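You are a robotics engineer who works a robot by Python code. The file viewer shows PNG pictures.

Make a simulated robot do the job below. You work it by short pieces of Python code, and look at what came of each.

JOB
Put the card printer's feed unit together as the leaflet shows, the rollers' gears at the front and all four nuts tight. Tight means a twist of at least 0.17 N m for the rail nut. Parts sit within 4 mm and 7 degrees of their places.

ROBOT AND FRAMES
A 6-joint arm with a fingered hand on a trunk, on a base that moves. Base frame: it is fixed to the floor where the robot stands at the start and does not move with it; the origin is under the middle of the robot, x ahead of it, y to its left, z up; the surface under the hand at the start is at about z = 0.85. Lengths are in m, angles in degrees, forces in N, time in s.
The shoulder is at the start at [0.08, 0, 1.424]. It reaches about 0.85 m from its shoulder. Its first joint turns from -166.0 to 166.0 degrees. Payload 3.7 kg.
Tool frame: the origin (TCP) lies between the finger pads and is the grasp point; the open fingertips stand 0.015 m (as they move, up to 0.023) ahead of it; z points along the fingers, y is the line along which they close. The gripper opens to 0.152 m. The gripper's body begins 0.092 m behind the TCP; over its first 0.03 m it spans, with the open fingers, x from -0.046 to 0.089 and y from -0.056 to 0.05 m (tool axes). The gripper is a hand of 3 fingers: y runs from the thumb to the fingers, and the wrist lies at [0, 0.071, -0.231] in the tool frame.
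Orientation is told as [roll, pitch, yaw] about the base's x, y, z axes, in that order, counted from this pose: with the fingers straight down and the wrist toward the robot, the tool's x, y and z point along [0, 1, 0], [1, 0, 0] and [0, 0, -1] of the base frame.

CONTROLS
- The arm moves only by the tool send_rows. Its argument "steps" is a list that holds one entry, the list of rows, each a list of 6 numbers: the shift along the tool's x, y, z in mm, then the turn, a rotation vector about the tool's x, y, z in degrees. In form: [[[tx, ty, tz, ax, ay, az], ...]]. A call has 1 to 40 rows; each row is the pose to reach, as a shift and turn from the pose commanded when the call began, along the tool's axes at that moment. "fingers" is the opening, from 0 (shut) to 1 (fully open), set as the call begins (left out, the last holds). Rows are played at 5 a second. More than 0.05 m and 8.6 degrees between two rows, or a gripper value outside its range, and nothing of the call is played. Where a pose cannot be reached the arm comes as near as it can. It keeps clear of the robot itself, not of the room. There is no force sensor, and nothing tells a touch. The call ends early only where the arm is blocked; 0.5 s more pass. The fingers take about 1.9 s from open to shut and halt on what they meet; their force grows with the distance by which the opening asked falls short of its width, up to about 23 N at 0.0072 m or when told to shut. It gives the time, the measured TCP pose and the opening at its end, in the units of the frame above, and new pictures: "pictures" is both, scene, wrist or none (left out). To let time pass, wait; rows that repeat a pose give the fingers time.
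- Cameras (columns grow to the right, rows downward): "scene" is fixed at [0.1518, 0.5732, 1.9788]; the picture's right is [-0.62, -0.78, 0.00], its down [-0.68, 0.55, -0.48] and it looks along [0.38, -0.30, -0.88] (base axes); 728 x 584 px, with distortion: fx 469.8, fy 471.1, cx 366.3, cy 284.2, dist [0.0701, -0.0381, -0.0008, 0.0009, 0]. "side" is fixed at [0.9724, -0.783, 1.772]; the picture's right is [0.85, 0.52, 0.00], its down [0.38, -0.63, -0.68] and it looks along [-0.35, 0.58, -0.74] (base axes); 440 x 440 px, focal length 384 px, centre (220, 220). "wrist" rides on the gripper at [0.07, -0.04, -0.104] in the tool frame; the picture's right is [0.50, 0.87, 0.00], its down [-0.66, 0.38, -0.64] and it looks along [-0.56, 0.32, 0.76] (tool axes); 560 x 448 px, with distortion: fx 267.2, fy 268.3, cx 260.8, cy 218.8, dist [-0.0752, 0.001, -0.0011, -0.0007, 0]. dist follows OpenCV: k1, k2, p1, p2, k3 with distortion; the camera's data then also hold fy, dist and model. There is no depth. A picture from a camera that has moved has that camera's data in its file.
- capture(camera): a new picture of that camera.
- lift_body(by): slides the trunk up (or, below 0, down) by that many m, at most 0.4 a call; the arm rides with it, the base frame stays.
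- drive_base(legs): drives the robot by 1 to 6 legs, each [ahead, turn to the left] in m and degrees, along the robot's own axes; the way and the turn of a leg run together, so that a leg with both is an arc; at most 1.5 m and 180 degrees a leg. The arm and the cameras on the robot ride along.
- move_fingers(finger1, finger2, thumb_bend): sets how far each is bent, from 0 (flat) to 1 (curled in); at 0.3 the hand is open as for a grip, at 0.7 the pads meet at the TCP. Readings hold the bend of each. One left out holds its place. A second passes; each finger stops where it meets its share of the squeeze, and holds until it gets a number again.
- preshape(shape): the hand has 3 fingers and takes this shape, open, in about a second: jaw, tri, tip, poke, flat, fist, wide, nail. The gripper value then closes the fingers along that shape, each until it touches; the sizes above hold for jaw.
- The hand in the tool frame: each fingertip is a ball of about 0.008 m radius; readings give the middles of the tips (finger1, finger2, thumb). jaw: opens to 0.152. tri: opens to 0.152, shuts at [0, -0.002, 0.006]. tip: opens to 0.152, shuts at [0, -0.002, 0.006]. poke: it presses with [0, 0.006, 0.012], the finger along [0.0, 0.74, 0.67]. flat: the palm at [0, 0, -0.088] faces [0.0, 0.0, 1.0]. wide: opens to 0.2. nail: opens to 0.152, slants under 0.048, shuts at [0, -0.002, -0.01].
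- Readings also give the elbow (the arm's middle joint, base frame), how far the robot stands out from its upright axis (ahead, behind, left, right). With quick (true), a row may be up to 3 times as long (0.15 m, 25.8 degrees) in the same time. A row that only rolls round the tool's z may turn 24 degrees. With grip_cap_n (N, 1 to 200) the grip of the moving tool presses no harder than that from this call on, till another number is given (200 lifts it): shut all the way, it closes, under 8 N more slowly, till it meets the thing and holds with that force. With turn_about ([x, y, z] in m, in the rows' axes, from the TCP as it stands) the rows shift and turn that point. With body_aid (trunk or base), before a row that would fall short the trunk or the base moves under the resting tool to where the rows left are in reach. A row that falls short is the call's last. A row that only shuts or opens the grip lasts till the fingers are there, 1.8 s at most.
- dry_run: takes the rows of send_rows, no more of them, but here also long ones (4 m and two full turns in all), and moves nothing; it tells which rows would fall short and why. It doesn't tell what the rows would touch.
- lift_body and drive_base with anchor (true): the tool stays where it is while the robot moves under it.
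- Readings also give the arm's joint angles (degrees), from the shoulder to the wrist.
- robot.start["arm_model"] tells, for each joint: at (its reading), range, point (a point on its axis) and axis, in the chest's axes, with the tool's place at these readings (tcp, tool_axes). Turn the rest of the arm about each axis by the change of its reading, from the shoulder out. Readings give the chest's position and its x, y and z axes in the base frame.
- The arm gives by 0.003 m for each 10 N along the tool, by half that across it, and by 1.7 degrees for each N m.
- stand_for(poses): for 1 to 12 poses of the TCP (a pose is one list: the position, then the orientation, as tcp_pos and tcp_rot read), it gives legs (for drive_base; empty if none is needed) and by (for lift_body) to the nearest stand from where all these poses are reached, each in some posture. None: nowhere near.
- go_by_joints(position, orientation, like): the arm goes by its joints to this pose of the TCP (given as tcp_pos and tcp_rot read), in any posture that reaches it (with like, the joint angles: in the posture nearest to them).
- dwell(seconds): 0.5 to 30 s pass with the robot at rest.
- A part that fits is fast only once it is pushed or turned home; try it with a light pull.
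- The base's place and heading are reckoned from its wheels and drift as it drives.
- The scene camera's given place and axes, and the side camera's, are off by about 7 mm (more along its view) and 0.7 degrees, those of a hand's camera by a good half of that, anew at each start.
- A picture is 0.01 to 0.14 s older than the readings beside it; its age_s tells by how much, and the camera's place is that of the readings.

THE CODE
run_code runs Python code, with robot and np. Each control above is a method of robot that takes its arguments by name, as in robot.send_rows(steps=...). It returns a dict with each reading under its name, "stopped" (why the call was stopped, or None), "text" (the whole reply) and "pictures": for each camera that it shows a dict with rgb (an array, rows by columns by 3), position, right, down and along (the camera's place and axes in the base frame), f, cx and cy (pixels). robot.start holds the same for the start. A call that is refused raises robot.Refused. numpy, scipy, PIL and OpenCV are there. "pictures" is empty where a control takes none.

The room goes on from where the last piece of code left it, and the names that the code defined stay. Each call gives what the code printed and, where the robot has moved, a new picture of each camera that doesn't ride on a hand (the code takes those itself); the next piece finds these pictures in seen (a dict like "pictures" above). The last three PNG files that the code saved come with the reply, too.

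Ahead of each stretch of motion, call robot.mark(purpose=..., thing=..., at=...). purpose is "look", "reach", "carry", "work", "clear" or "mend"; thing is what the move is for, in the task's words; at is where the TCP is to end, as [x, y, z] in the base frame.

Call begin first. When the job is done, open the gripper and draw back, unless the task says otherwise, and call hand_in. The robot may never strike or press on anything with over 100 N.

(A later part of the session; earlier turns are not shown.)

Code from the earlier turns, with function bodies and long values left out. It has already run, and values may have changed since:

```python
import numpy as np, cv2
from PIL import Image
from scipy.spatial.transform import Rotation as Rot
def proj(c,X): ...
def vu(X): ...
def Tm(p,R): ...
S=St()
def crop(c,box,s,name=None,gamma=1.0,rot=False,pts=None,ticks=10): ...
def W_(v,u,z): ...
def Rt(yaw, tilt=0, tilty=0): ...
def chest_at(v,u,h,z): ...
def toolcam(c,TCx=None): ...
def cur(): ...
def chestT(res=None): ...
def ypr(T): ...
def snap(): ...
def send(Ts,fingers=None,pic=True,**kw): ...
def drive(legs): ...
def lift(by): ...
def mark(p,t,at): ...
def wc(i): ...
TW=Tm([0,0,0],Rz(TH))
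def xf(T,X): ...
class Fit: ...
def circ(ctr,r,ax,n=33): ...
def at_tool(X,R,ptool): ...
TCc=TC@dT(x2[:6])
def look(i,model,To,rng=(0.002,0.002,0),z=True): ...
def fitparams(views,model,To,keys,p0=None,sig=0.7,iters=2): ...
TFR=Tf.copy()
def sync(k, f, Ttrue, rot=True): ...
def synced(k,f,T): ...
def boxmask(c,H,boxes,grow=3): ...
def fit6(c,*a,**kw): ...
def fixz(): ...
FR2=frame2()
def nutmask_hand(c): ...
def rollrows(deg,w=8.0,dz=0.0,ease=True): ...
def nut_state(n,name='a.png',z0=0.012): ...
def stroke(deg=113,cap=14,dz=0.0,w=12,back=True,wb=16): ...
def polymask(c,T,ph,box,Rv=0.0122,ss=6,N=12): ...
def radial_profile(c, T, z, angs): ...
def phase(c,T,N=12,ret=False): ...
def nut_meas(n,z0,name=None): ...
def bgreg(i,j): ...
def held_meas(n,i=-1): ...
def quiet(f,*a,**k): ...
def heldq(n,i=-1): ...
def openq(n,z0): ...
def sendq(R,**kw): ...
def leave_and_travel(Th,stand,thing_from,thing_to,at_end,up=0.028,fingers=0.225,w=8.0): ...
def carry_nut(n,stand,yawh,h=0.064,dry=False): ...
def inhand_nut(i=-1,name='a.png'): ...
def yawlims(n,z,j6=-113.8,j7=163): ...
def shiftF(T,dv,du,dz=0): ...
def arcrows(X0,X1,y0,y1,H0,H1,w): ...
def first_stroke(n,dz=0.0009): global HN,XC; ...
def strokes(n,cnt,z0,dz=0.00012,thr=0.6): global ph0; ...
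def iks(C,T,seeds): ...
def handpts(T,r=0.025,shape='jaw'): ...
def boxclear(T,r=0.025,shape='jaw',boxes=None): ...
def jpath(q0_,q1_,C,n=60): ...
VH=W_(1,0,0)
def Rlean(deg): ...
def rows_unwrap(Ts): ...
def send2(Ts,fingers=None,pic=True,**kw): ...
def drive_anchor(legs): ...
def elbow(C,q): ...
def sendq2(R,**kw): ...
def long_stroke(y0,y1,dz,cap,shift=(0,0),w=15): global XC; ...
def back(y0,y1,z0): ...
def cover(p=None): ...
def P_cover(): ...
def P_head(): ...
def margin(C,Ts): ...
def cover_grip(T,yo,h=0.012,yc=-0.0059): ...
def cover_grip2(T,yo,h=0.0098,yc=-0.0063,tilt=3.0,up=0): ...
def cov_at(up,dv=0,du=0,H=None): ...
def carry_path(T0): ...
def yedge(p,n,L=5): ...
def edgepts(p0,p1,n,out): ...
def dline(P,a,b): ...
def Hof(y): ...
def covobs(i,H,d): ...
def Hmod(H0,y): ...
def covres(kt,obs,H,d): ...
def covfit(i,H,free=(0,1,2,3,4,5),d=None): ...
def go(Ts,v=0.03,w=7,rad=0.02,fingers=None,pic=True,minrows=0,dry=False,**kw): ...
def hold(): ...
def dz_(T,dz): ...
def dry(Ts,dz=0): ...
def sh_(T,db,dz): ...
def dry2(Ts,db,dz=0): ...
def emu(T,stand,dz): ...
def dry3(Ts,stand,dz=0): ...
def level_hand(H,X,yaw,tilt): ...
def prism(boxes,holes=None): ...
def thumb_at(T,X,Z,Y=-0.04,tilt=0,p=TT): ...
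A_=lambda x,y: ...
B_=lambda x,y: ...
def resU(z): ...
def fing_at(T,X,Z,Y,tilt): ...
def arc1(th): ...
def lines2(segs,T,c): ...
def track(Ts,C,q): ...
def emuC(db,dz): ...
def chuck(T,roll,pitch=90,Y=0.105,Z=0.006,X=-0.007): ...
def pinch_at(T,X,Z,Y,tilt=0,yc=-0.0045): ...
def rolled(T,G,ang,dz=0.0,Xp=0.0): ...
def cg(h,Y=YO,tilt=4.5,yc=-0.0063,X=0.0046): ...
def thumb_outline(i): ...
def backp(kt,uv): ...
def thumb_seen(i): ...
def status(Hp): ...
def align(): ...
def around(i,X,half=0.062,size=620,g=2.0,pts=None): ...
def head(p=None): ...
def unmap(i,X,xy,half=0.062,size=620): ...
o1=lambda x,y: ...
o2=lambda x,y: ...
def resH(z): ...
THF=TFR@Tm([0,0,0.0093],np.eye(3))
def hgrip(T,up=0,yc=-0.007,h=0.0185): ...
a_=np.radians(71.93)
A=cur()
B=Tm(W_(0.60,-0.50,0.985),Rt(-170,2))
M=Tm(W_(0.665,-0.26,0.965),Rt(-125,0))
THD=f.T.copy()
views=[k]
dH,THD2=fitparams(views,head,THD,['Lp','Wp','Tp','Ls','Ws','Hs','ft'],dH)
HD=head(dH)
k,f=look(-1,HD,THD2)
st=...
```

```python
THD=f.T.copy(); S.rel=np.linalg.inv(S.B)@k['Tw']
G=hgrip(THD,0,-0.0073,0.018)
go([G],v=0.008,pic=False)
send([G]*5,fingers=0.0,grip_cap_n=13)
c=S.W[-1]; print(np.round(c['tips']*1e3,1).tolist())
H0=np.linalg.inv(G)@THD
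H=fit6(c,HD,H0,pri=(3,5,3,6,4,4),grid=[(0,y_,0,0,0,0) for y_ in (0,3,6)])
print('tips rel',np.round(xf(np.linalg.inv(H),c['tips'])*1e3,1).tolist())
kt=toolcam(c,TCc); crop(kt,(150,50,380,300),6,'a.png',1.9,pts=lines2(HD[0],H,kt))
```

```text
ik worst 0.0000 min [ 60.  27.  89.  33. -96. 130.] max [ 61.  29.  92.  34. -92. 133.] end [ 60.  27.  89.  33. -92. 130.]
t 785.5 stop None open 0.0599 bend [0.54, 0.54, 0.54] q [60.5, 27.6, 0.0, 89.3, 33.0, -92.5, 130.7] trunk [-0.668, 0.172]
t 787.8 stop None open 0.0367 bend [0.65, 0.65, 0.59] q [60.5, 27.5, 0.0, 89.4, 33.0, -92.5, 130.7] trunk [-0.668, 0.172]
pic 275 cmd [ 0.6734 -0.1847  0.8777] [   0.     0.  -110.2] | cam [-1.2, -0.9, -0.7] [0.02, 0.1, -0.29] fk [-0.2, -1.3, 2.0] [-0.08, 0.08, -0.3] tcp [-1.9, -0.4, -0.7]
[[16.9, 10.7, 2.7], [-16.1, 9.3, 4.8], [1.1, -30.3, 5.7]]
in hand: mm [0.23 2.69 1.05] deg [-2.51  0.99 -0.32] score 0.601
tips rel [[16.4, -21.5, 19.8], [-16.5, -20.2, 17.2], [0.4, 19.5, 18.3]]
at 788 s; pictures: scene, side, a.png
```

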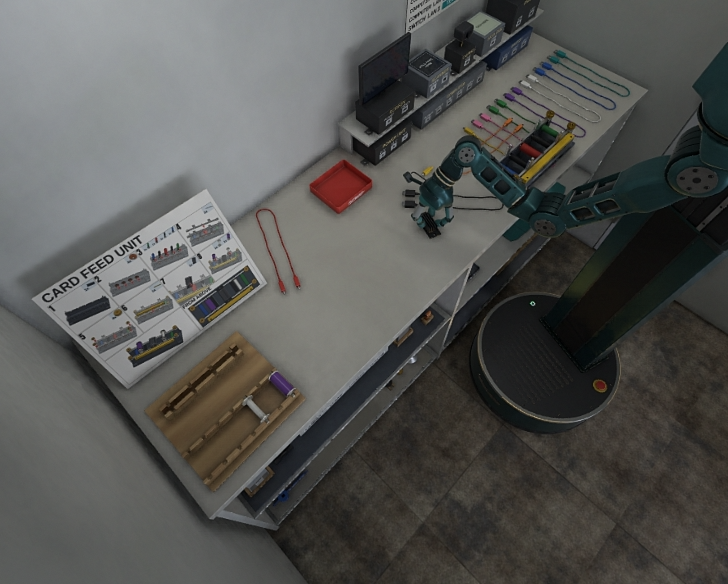

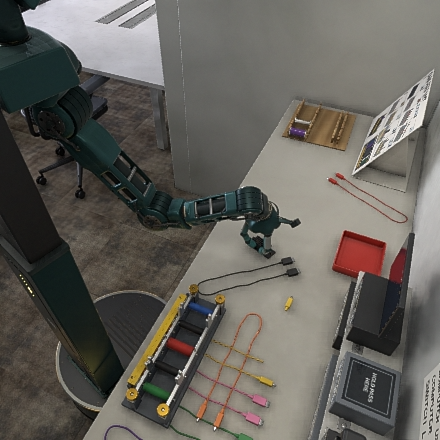

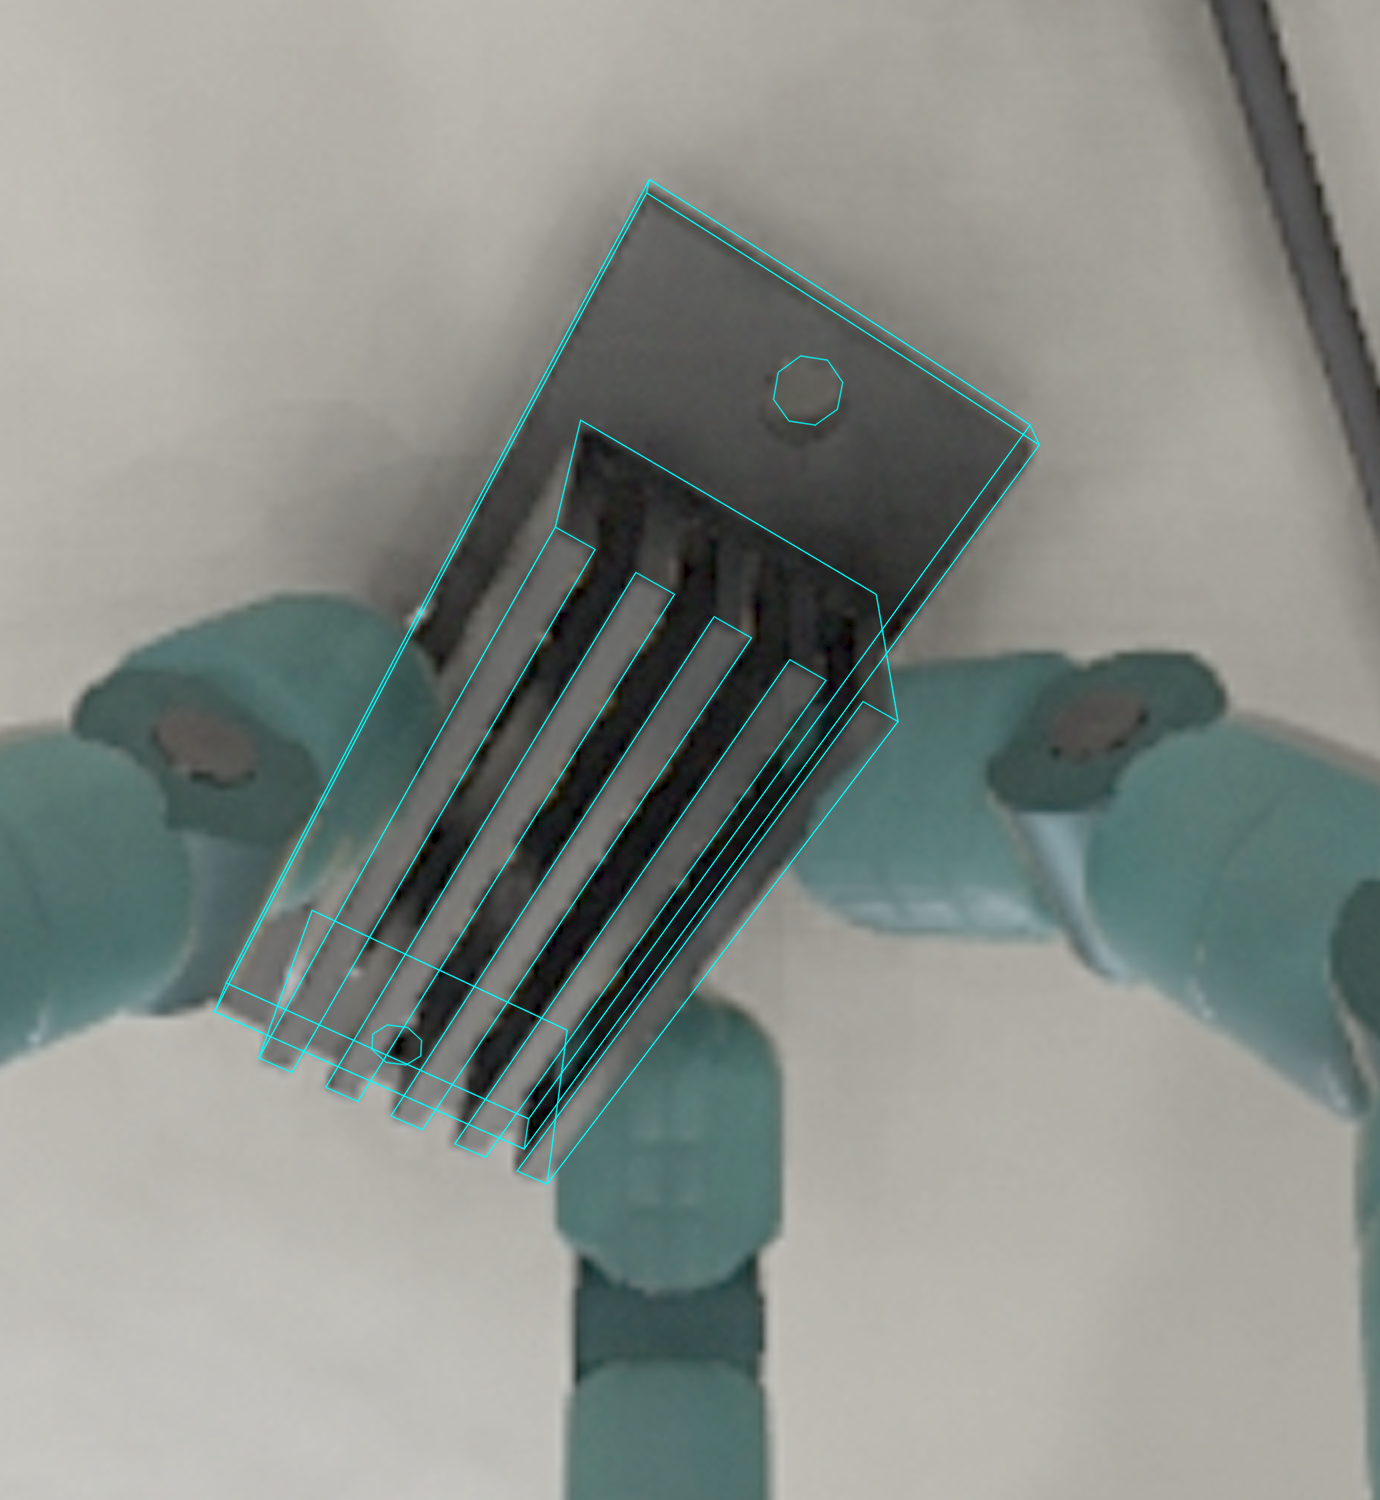

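```python
S.H=H.copy(); mark('carry','print head',hgrip(THF)[:3,3])
T=cur(); T[2,3]+=0.010; go([T],v=0.005)
c=S.W[-1]; H=fit6(c,HD,S.H,pri=(3,3,3,4,4,3)); t=xf(np.linalg.inv(H),c['tips']); print('tips rel',np.round(t*1e3,1).tolist())
assert t[:,2].max()<0.023
lift(0.108); c=snap(); H=fit6(c,HD,H,pri=(3,3,3,4,4,3)); print('tips rel',np.round(xf(np.linalg.inv(H),c['tips'])*1e3,1).tolist())
kt=toolcam(c,TCc); a=crop(kt,(170,65,340,265),6,None,1.9,pts=lines2(HD[0],H,kt)); b=crop(kt,(170,65,340,265),6,None,1.9)
Image.fromarray(np.hstack([a,b])[:,:2000]).save('a.png'); S.H=H
```

```text
ik worst 0.0000 min [ 60.  27.  90.  33. -94. 131.] max [ 60.  28.  91.  33. -93. 131.] end [ 60.  28.  91.  33. -94. 131.]
t 789.1 stop None open 0.0367 bend [0.65, 0.65, 0.59] q [60.5, 28.0, 0.0, 90.7, 33.1, -94.0, 131.7] trunk [-0.668, 0.172]
pic 276 cmd [ 0.6734 -0.1847  0.8877] [   0.     0.  -110.2] | cam [-1.7, -0.7, -0.7] [0.01, 0.13, -0.23] fk [-0.3, -0.8, 1.5] [-0.05, 0.04, -0.3] tcp [-2.4, 0.8, -0.9]
in hand: mm [-0.34 -0.05 -0.45] deg [ 0.17  0.05 -0.04] score 0.6
tips rel [[16.8, -21.4, 20.3], [-16.2, -20.1, 17.7], [0.8, 19.6, 18.7]]
t 791.0 stop None open 0.0363 bend [0.65, 0.65, 0.59] q [60.5, 28.1, 0.0, 90.9, 33.1, -94.3, 131.9] trunk [-0.776, 0.064]
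pic 277 cmd [ 0.6734 -0.1847  0.9957] [   0.     0.  -110.2] | cam [-1.2, 0.1, -0.7] [-0.01, 0.13, -0.34] fk [-0.4, -0.7, 3.1] [-0.0, 0.08, -0.31] tcp [-1.0, 0.9, 0.2]
in hand: mm [-0.22 -0.2  -0.78] deg [0.22 0.4  0.16] score 0.735
tips rel [[16.9, -20.5, 20.7], [-16.1, -19.7, 18.4], [0.2, 17.8, 19.4]]
at 791 s; pictures: scene, side, a.png
```

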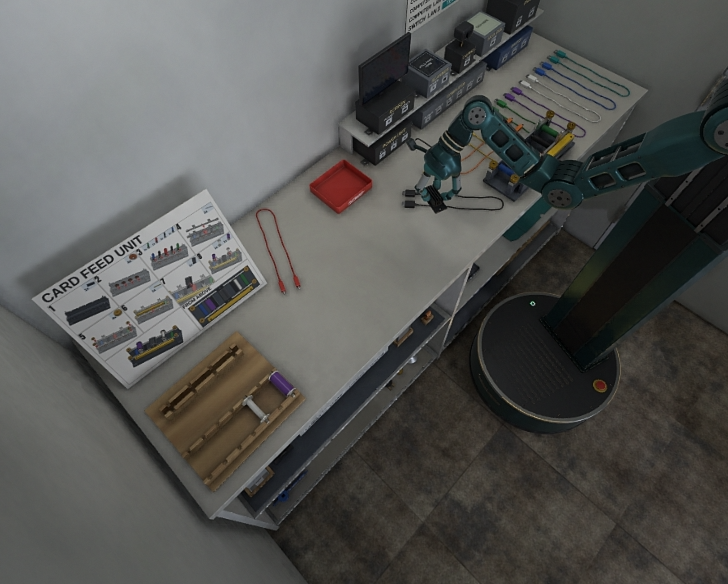

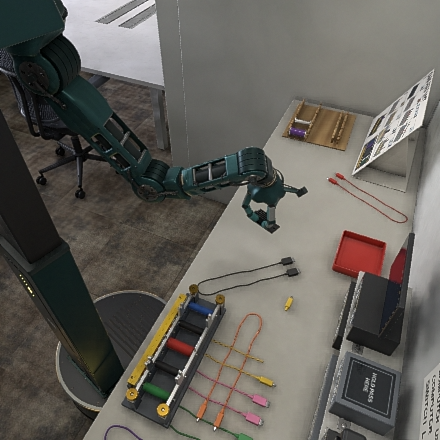

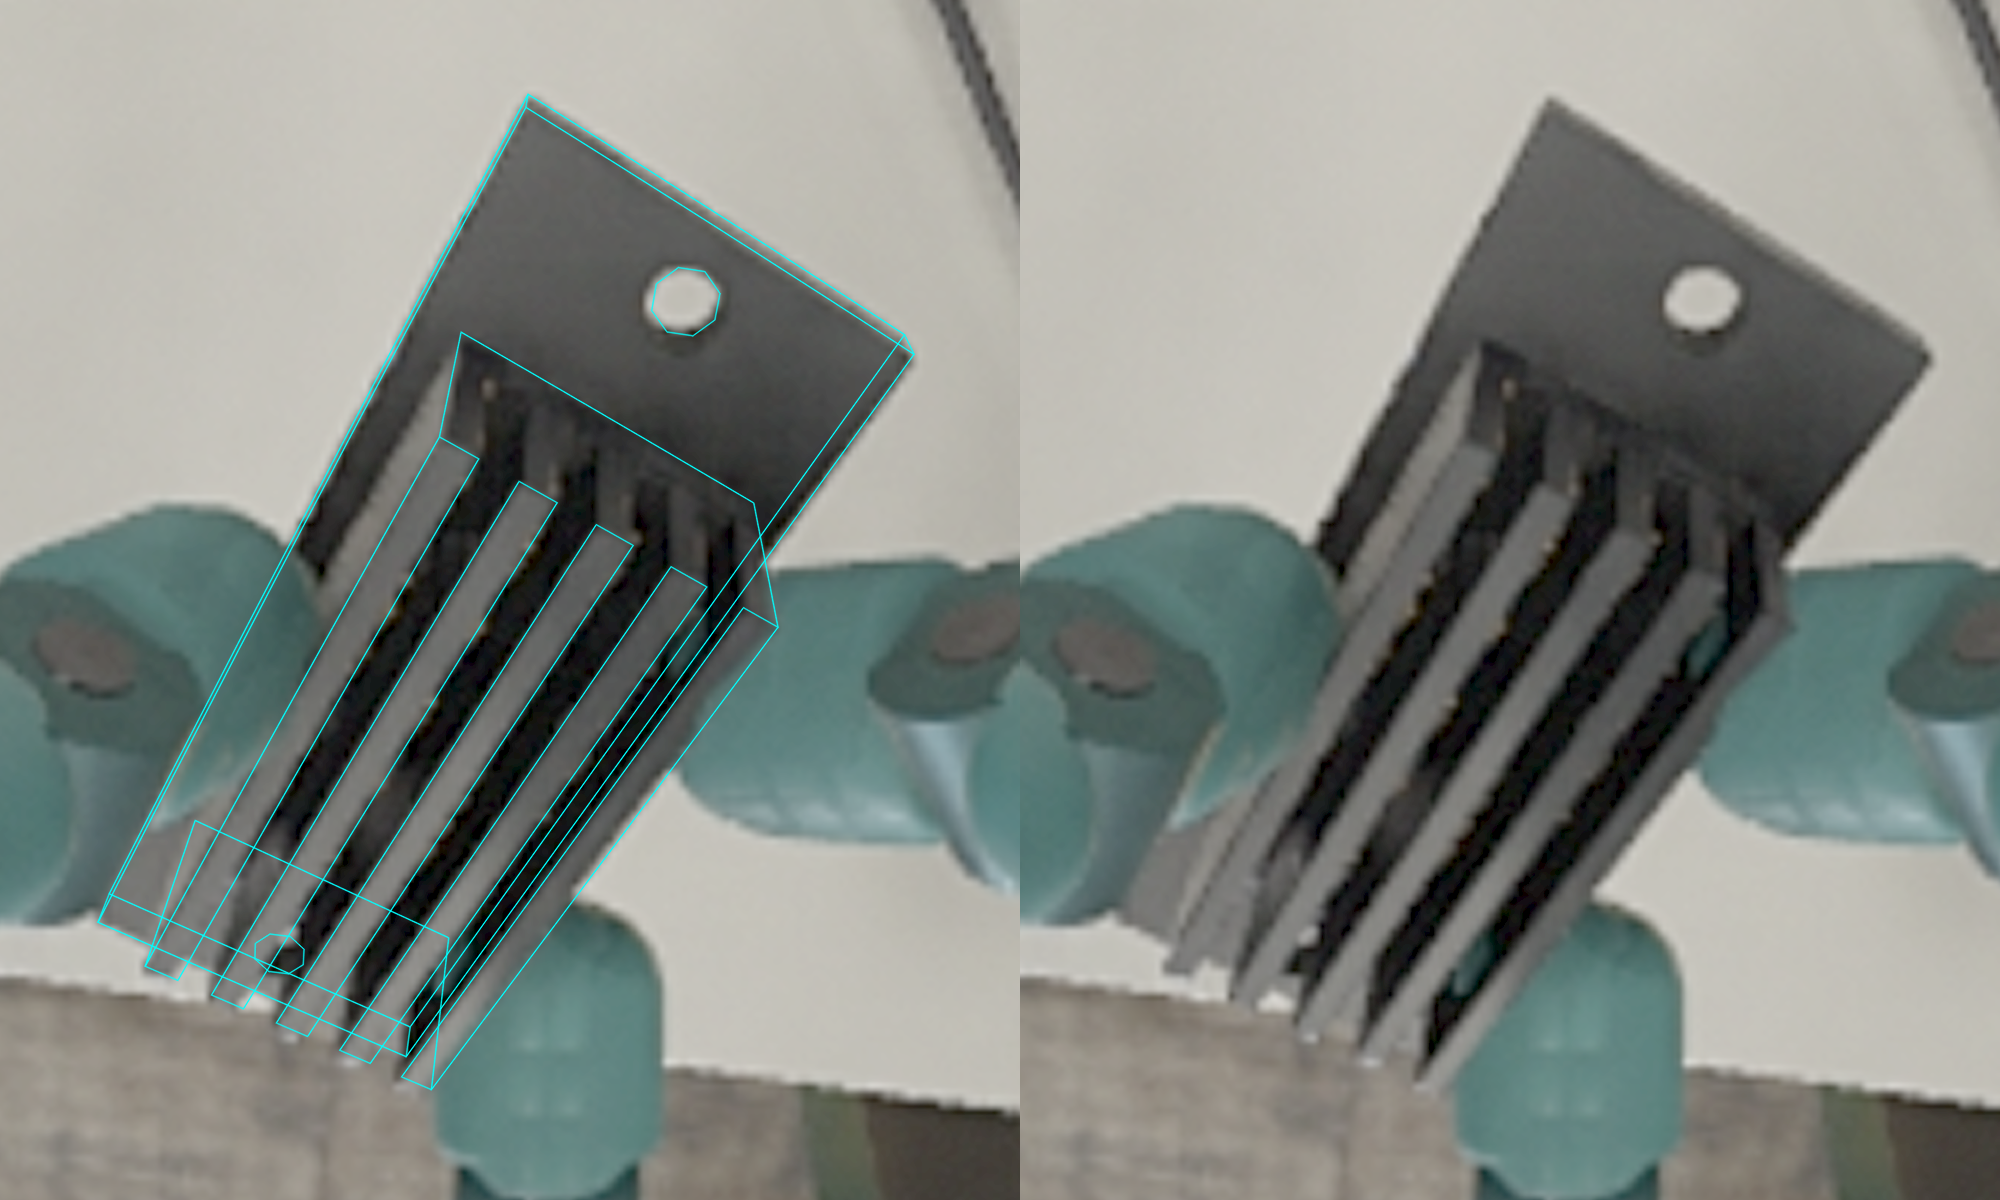

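```python
def part_at(Tp_,up,dv=0,du=0,H=None): return shiftF(Tp_,dv,du,up)@np.linalg.inv(S.H if H is None else H)
L_=0.265; Bn=S.B@Tm([-L_,0,0],np.eye(3))
Th=part_at(THF,0.048); Tpre=S.B@np.linalg.inv(Bn)@Th; print(vu(Tpre[:3,3]),ypr(Tpre),margin(chestT(),[Tpre]))
go([Tpre],v=0.028,pic=False)
drive([[-L_,0]])
c=snap(); H=fit6(c,HD,S.H,pri=(3,3,3,4,4,3)); print('tips rel',np.round(xf(np.linalg.inv(H),c['tips'])*1e3,1).tolist())
boxmask(c,H,HD[1]); k,f=look(-1,FR2,TFR,(0.012,0.012,2))
crop(k,(0,0,560,448),3,'a.png',1.5,pts=lines2(FR2[0],f.T,k))
```

```text
[ 0.6904 -0.3352  0.9835] [  1.45   2.1  -90.91] (np.float64(14.64639761801277), [[81, 32, 79, 45, -110, 98]])
ik worst 0.0000 min [  62.   28.   79.   35. -110.   98.] max [ 81.  32.  90.  45. -95. 129.] end [  81.   32.   79.   45. -110.   98.]
t 792.9 stop None open 0.0375 bend [0.65, 0.65, 0.58] q [81.3, 32.7, 0.0, 79.3, 45.2, -110.5, 98.4] trunk [-0.776, 0.064]
t 795.4 stop None open 0.0375 bend [0.65, 0.65, 0.58] q [81.3, 32.7, 0.0, 79.4, 45.1, -110.5, 98.5] trunk [-0.775, 0.065]
base [ 0.1114 -0.6681  0.    ] 71.96 [0.1985, -0.607, 81.5]
pic 278 cmd [ 0.6062 -0.589   0.9835] [  1.45   2.1  -90.87] | cam [-0.9, -1.3, 0.2] [-0.0, 0.35, -0.26] fk [-0.9, -1.0, 3.9] [-0.06, 0.22, -0.3] tcp [-1.8, -0.5, 1.7]
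in hand: mm [ 1.14 -0.15 -0.47] deg [ 0.21 -2.27  0.34] score 0.504
tips rel [[16.5, -20.4, 20.6], [-16.6, -19.4, 19.7], [-0.0, 18.0, 19.9]]
fit 0.54 median 0.266 dv,du mm [0.  1.8] yaw 0.38 dz [2.9] n [592]
at 795 s; pictures: scene, side, a.png
```

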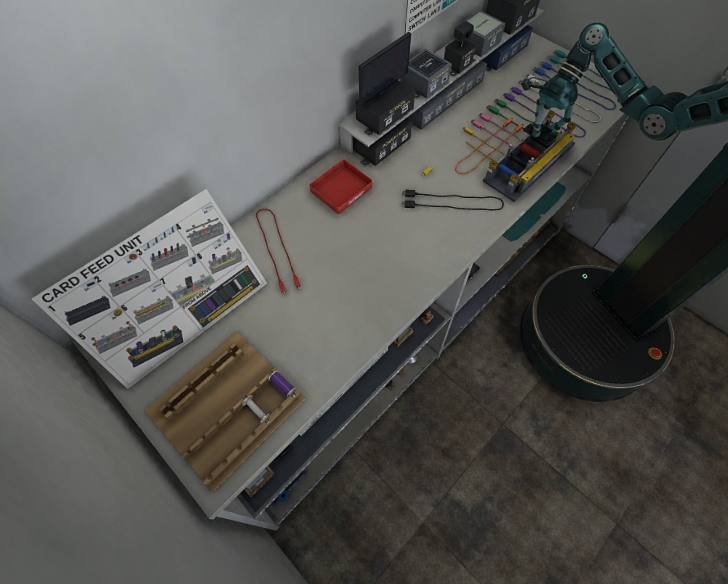

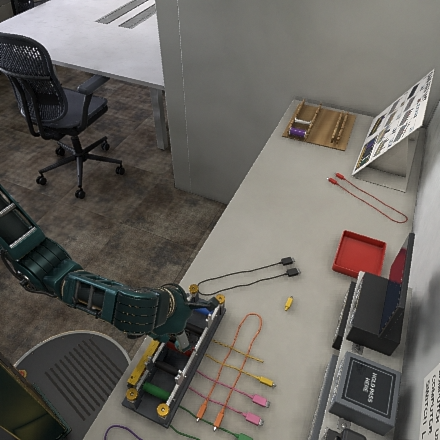

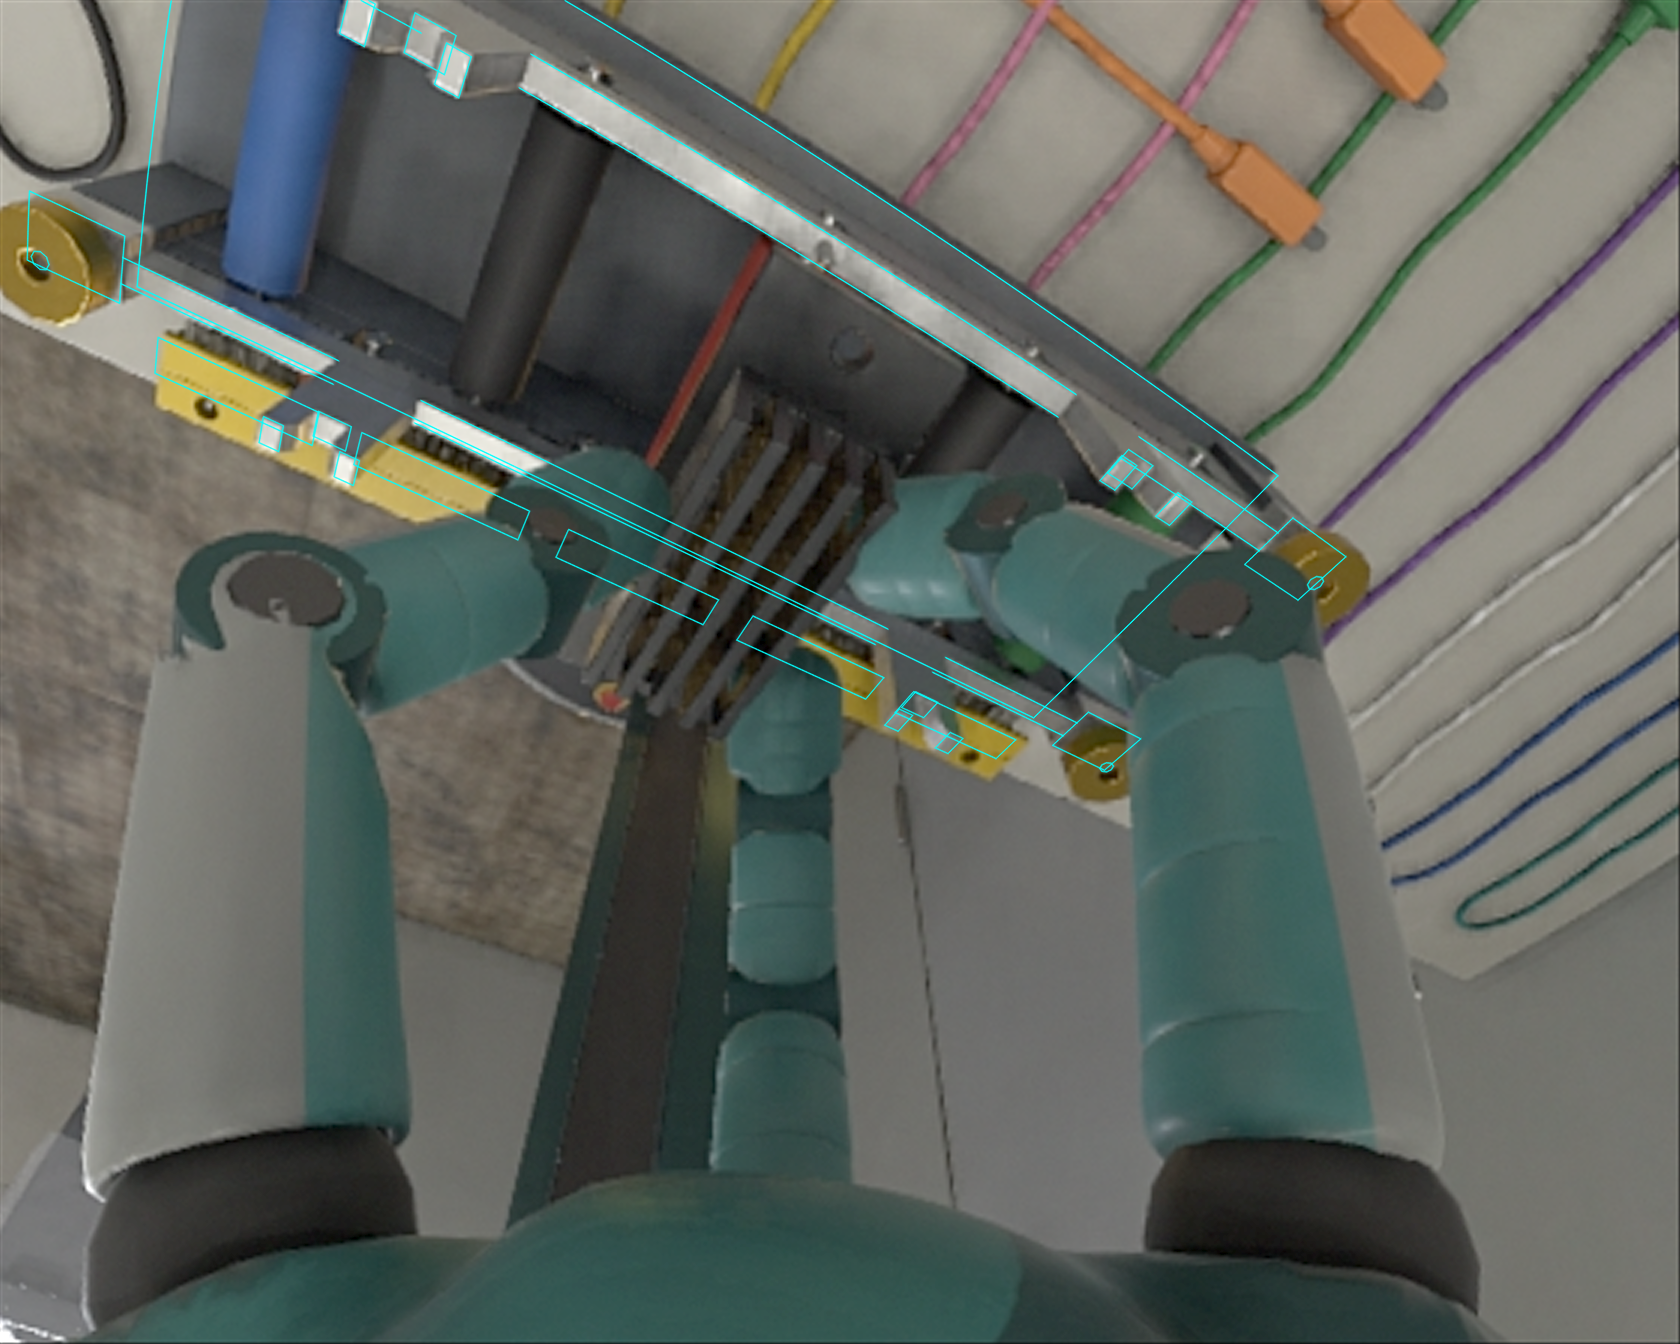

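```python
kk,ff=k,f; k2=synced(k,f,TFR)
kt=toolcam(S.W[278],TCc)
pin=lambda v_:[xf(TFR,circ((v_,0,z_),0.002,2)) for z_ in (0.0093,0.021)]
a=crop(kt,(175,70,335,255),6,None,2.4,pts=lines2(HD[0],S.H,kt)); b=crop(k2,(175,70,335,255),6,None,2.4,pts=pin(0.038))
Image.fromarray(np.hstack([a,b])).save('a.png')
ims=[]
for i,v_ in ((271,0.038),(273,0.038),(273,-0.038)):
    k_,f_=look(i if i!=273 else 272,FR2,TFR,(0.005,0.005,0.5)); k_=synced(k_,f_,TFR); k_['rgb']=S.W[i]['rgb']; p=proj(k_,xf(TFR,[v_,0,0.015]))
    ims.append(crop(k_,(p[0]-20,p[1]-20,p[0]+20,p[1]+20),14,None,1.5,pts=pin(v_))[:555,:555])
Image.fromarray(np.hstack(ims)).save('b.png')
```

```text
fit 0.678 median 0.234 dv,du mm [ 0.1 -0. ] yaw 0.05 dz [1.4] n [221]
fit 0.68 median 0.223 dv,du mm [ 0.3 -0.4] yaw -0.0 dz [1.5] n [220]
fit 0.68 median 0.223 dv,du mm [ 0.3 -0.4] yaw -0.0 dz [1.5] n [220]
at 795 s; pictures: a.png, b.png
```

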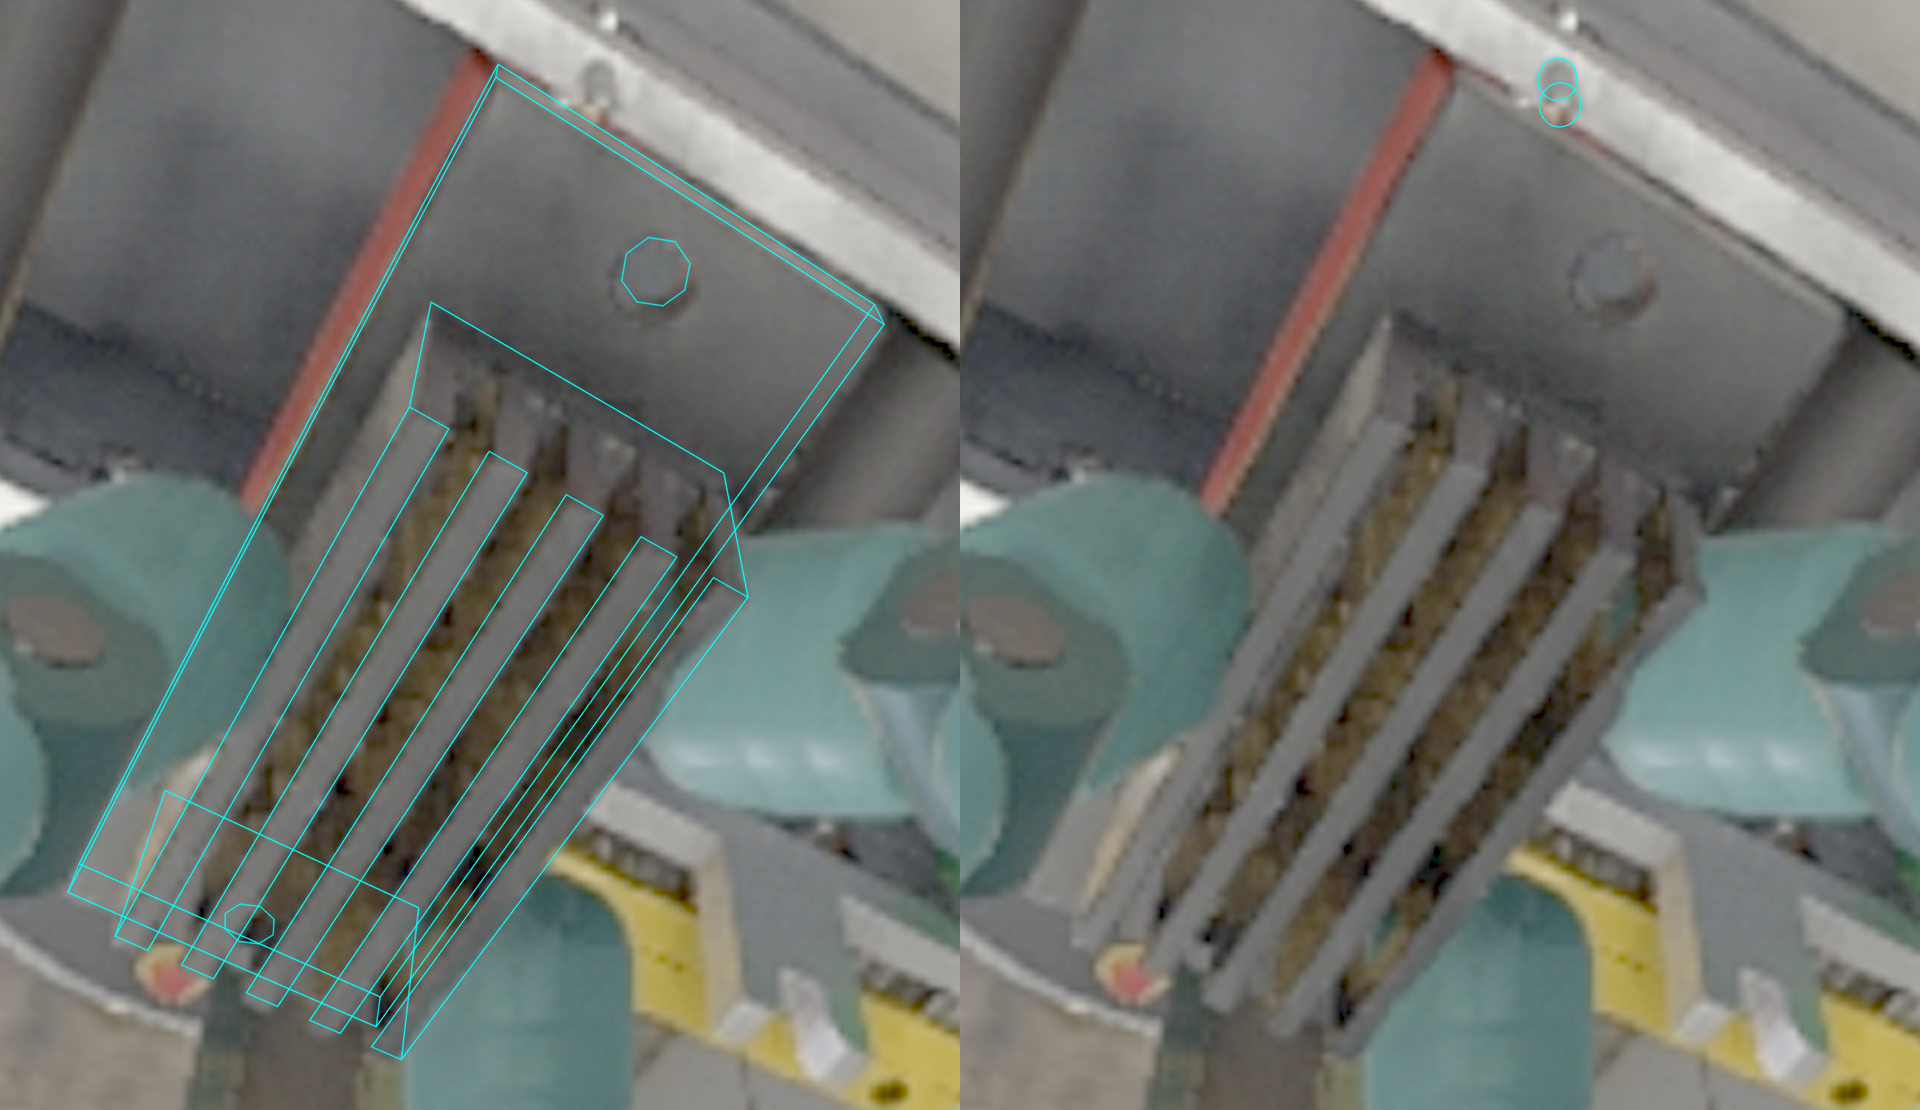

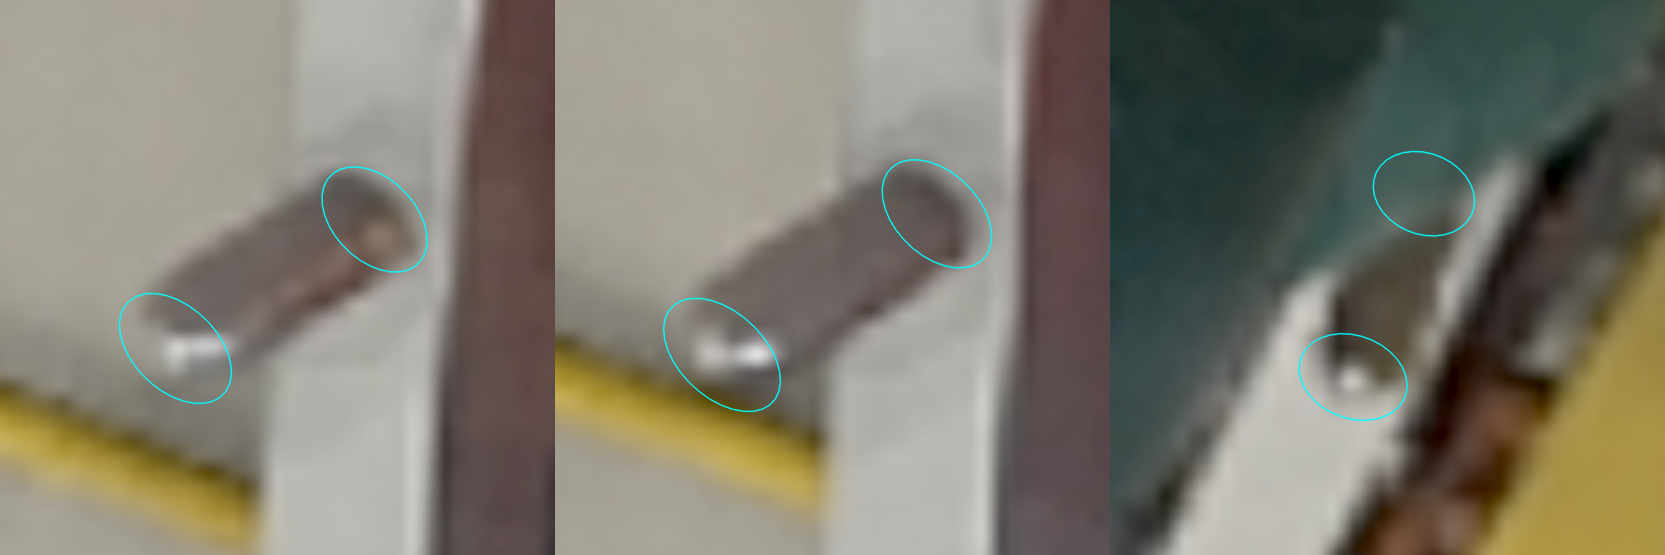

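```python
sync(kk,ff,TFR)
S.H=S.H@Tm([-0.0005,0,-0.0003],np.eye(3))
go([part_at(THF,0.034),part_at(THF,0.0145)],v=0.01,w=2,rad=0.006)
def align_h():
    c=S.W[-1]; H=fit6(c,HD,S.H,pri=(1.5,1.5,1.5,1.5,1.5,1.5)); boxmask(c,H,HD[1])
    k,f=look(-1,FR2,TFR,(0.002,0.002,0.3)); k2=synced(k,f,TFR)
    for HH in (S.H,H):
        Tc=np.linalg.inv(THF)@k2['Tw']@HH
        print('holes rel pins (v,u,z)',np.round(xf(Tc,np.array([[-0.038,0,0],[0.038,0,0]]))*1e3-[[-38,0,0],[38,0,0]],2).tolist(),'rot',np.round(np.degrees(Rot.from_matrix(Tc[:3,:3]).as_rotvec()),2))
    a=crop(k2,(175,70,335,255),6,None,2.4,pts=lines2(HD[0],k2['Tw']@S.H,k2)); b=crop(k2,(175,70,335,255),6,None,2.4,pts=pin(0.038)[1:])
    Image.fromarray(np.hstack([a,b])).save('a.png'); return H,k,f
H,k,f=align_h()
```

```text
base [ 0.1106 -0.6666  0.    ] 71.58 object seen higher by mm 2.9
sync shift mm [-0.6 -0.8 -1.5] [-0.03  0.28 -0.28]
ik worst 0.0000 min [  81.   32.   73.   44. -109.   93.] max [  81.   32.   78.   45. -105.   97.] end [  81.   32.   73.   44. -105.   93.]
t 797.1 stop None open 0.0375 bend [0.65, 0.65, 0.58] q [80.7, 32.0, 0.0, 73.6, 43.6, -105.7, 93.8] trunk [-0.775, 0.065]
pic 279 cmd [ 0.6087 -0.5872  0.9503] [  1.45   2.1  -90.91] | cam [1.0, 1.0, -0.6] [0.01, 0.26, -0.19] fk [0.0, -0.8, 5.2] [-0.11, 0.2, -0.21] tcp [-0.5, 0.9, 1.0]
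in hand: mm [ 0.52 -0.17  0.77] deg [-0.38 -0.1  -0.28] score 0.509
fit 0.542 median 0.298 dv,du mm [-0.   0.6] yaw -0.14 dz [2.5] n [483]
holes rel pins (v,u,z) [[0.09, -0.36, 13.53], [0.09, -0.43, 13.5]] rot [-0.23  0.02 -0.06]
holes rel pins (v,u,z) [[0.61, -0.34, 14.24], [0.61, -0.79, 14.34]] rot [-0.61 -0.08 -0.34]
at 797 s; pictures: scene, side, a.png
```

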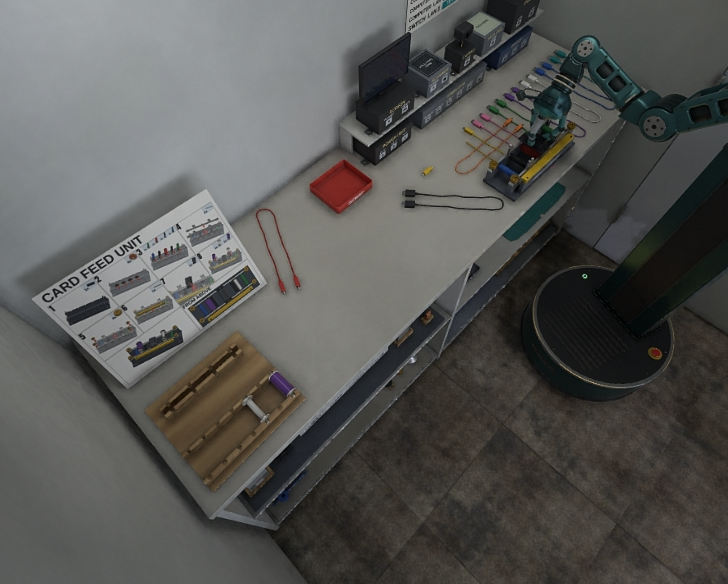

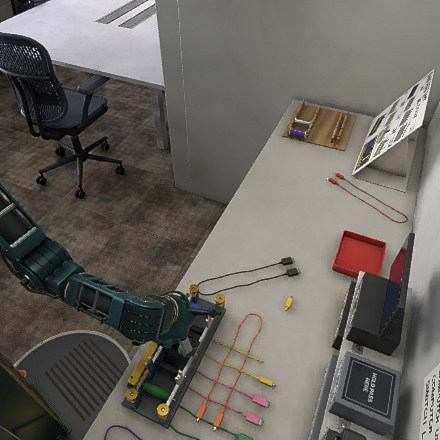

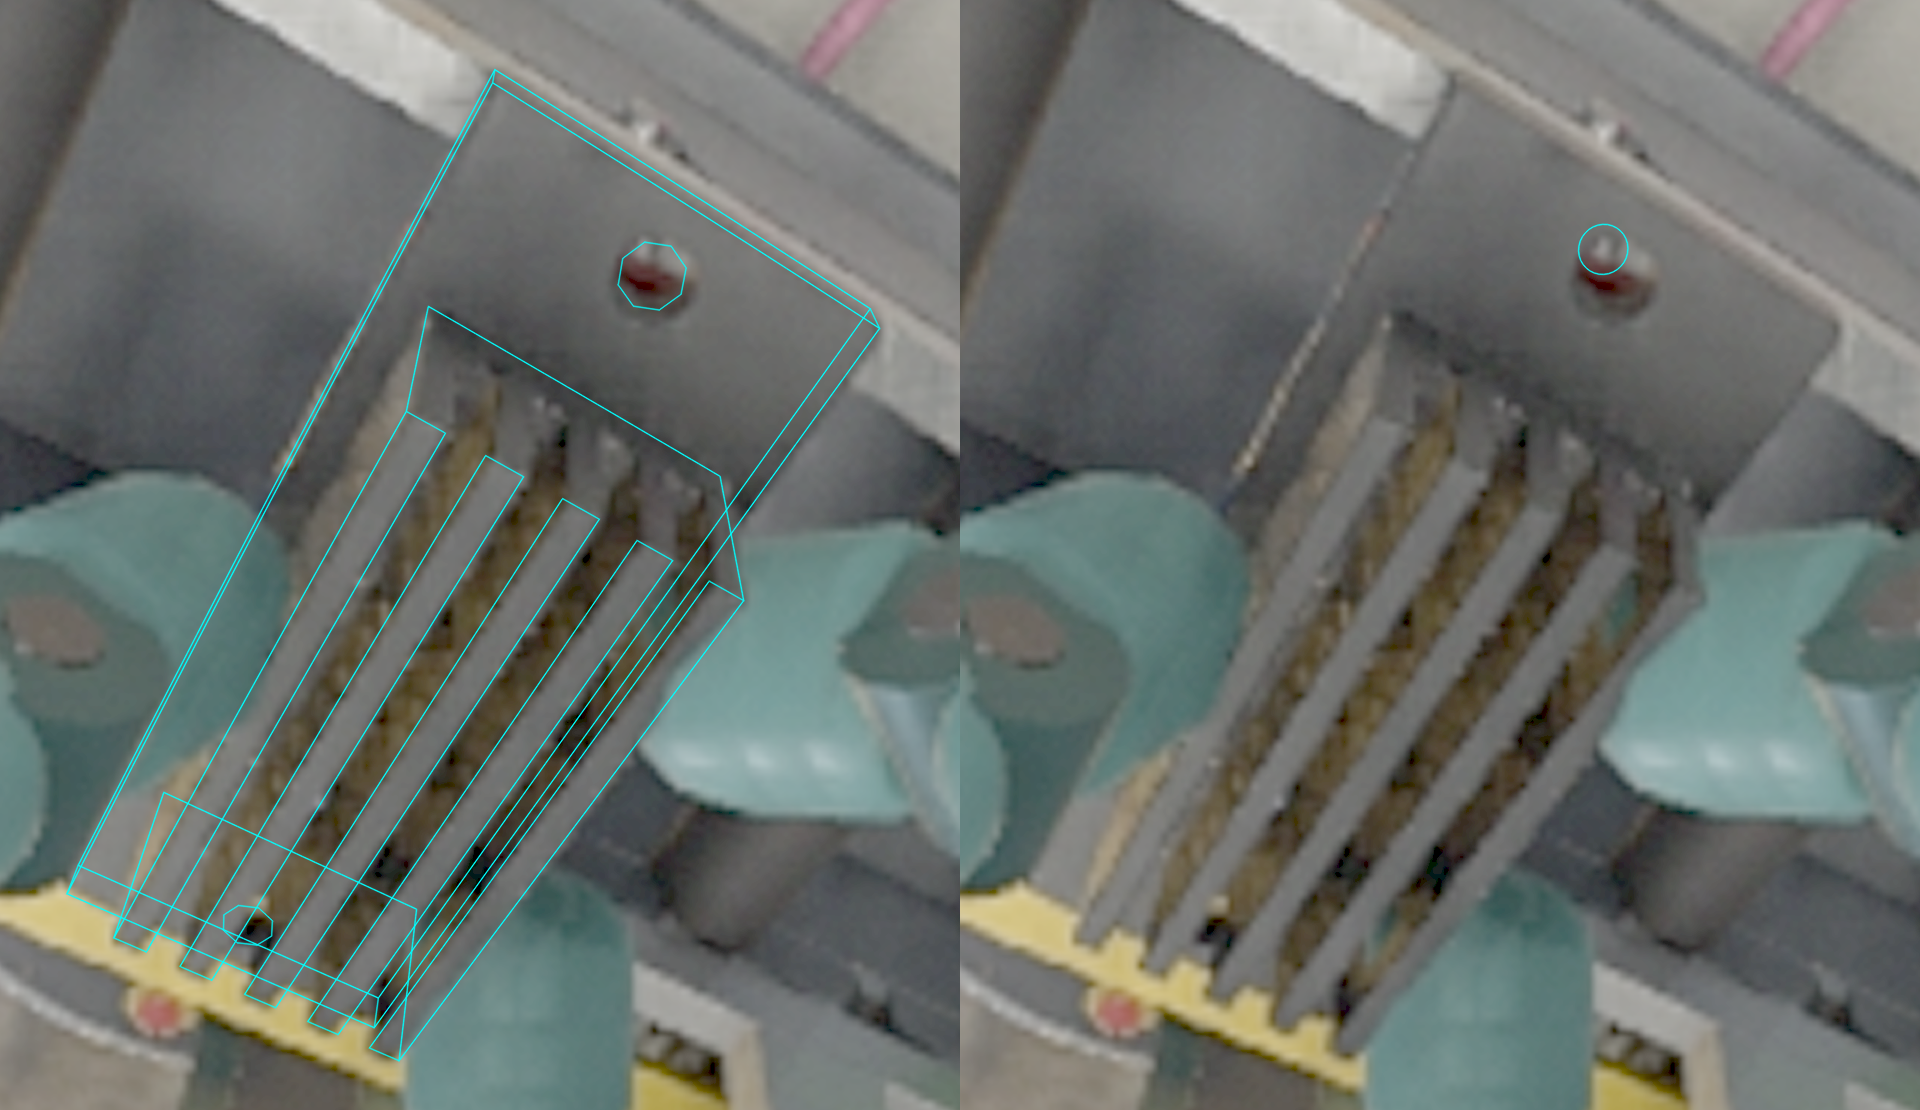

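```python
T1=shiftF(cur(),0,0.0005,-0.003); T2=shiftF(cur(),0,0.0005,-0.0137)
go([T1,T2],v=0.0028,rad=0.001)
H,k,f=align_h()
```

```text
ik worst 0.0000 min [  81.   32.   70.   43. -105.   91.] max [  81.   32.   72.   44. -103.   93.] end [  81.   32.   70.   43. -103.   91.]
t 798.8 stop None open 0.0375 bend [0.65, 0.65, 0.58] q [80.6, 31.6, 0.0, 71.3, 43.1, -103.8, 92.0] trunk [-0.775, 0.065]
pic 280 cmd [ 0.6087 -0.5867  0.9366] [  1.45   2.1  -90.91] | cam [-0.4, 0.7, 1.8] [0.05, 0.27, -0.22] fk [0.1, 0.2, 5.0] [0.01, 0.25, -0.15] tcp [-0.5, 0.2, 2.2]
in hand: mm [ 0.31 -0.13  0.58] deg [-0.15  0.39 -0.06] score 0.498
fit 0.512 median 0.278 dv,du mm [0.2 0.1] yaw -0.14 dz [2.6] n [448]
holes rel pins (v,u,z) [[-0.51, 0.26, 0.52], [-0.51, 0.2, 0.39]] rot [-0.24  0.1  -0.04]
holes rel pins (v,u,z) [[-0.2, 0.18, 1.37], [-0.2, 0.04, 0.71]] rot [-0.38  0.49 -0.1 ]
at 799 s; pictures: scene, side, a.png
```

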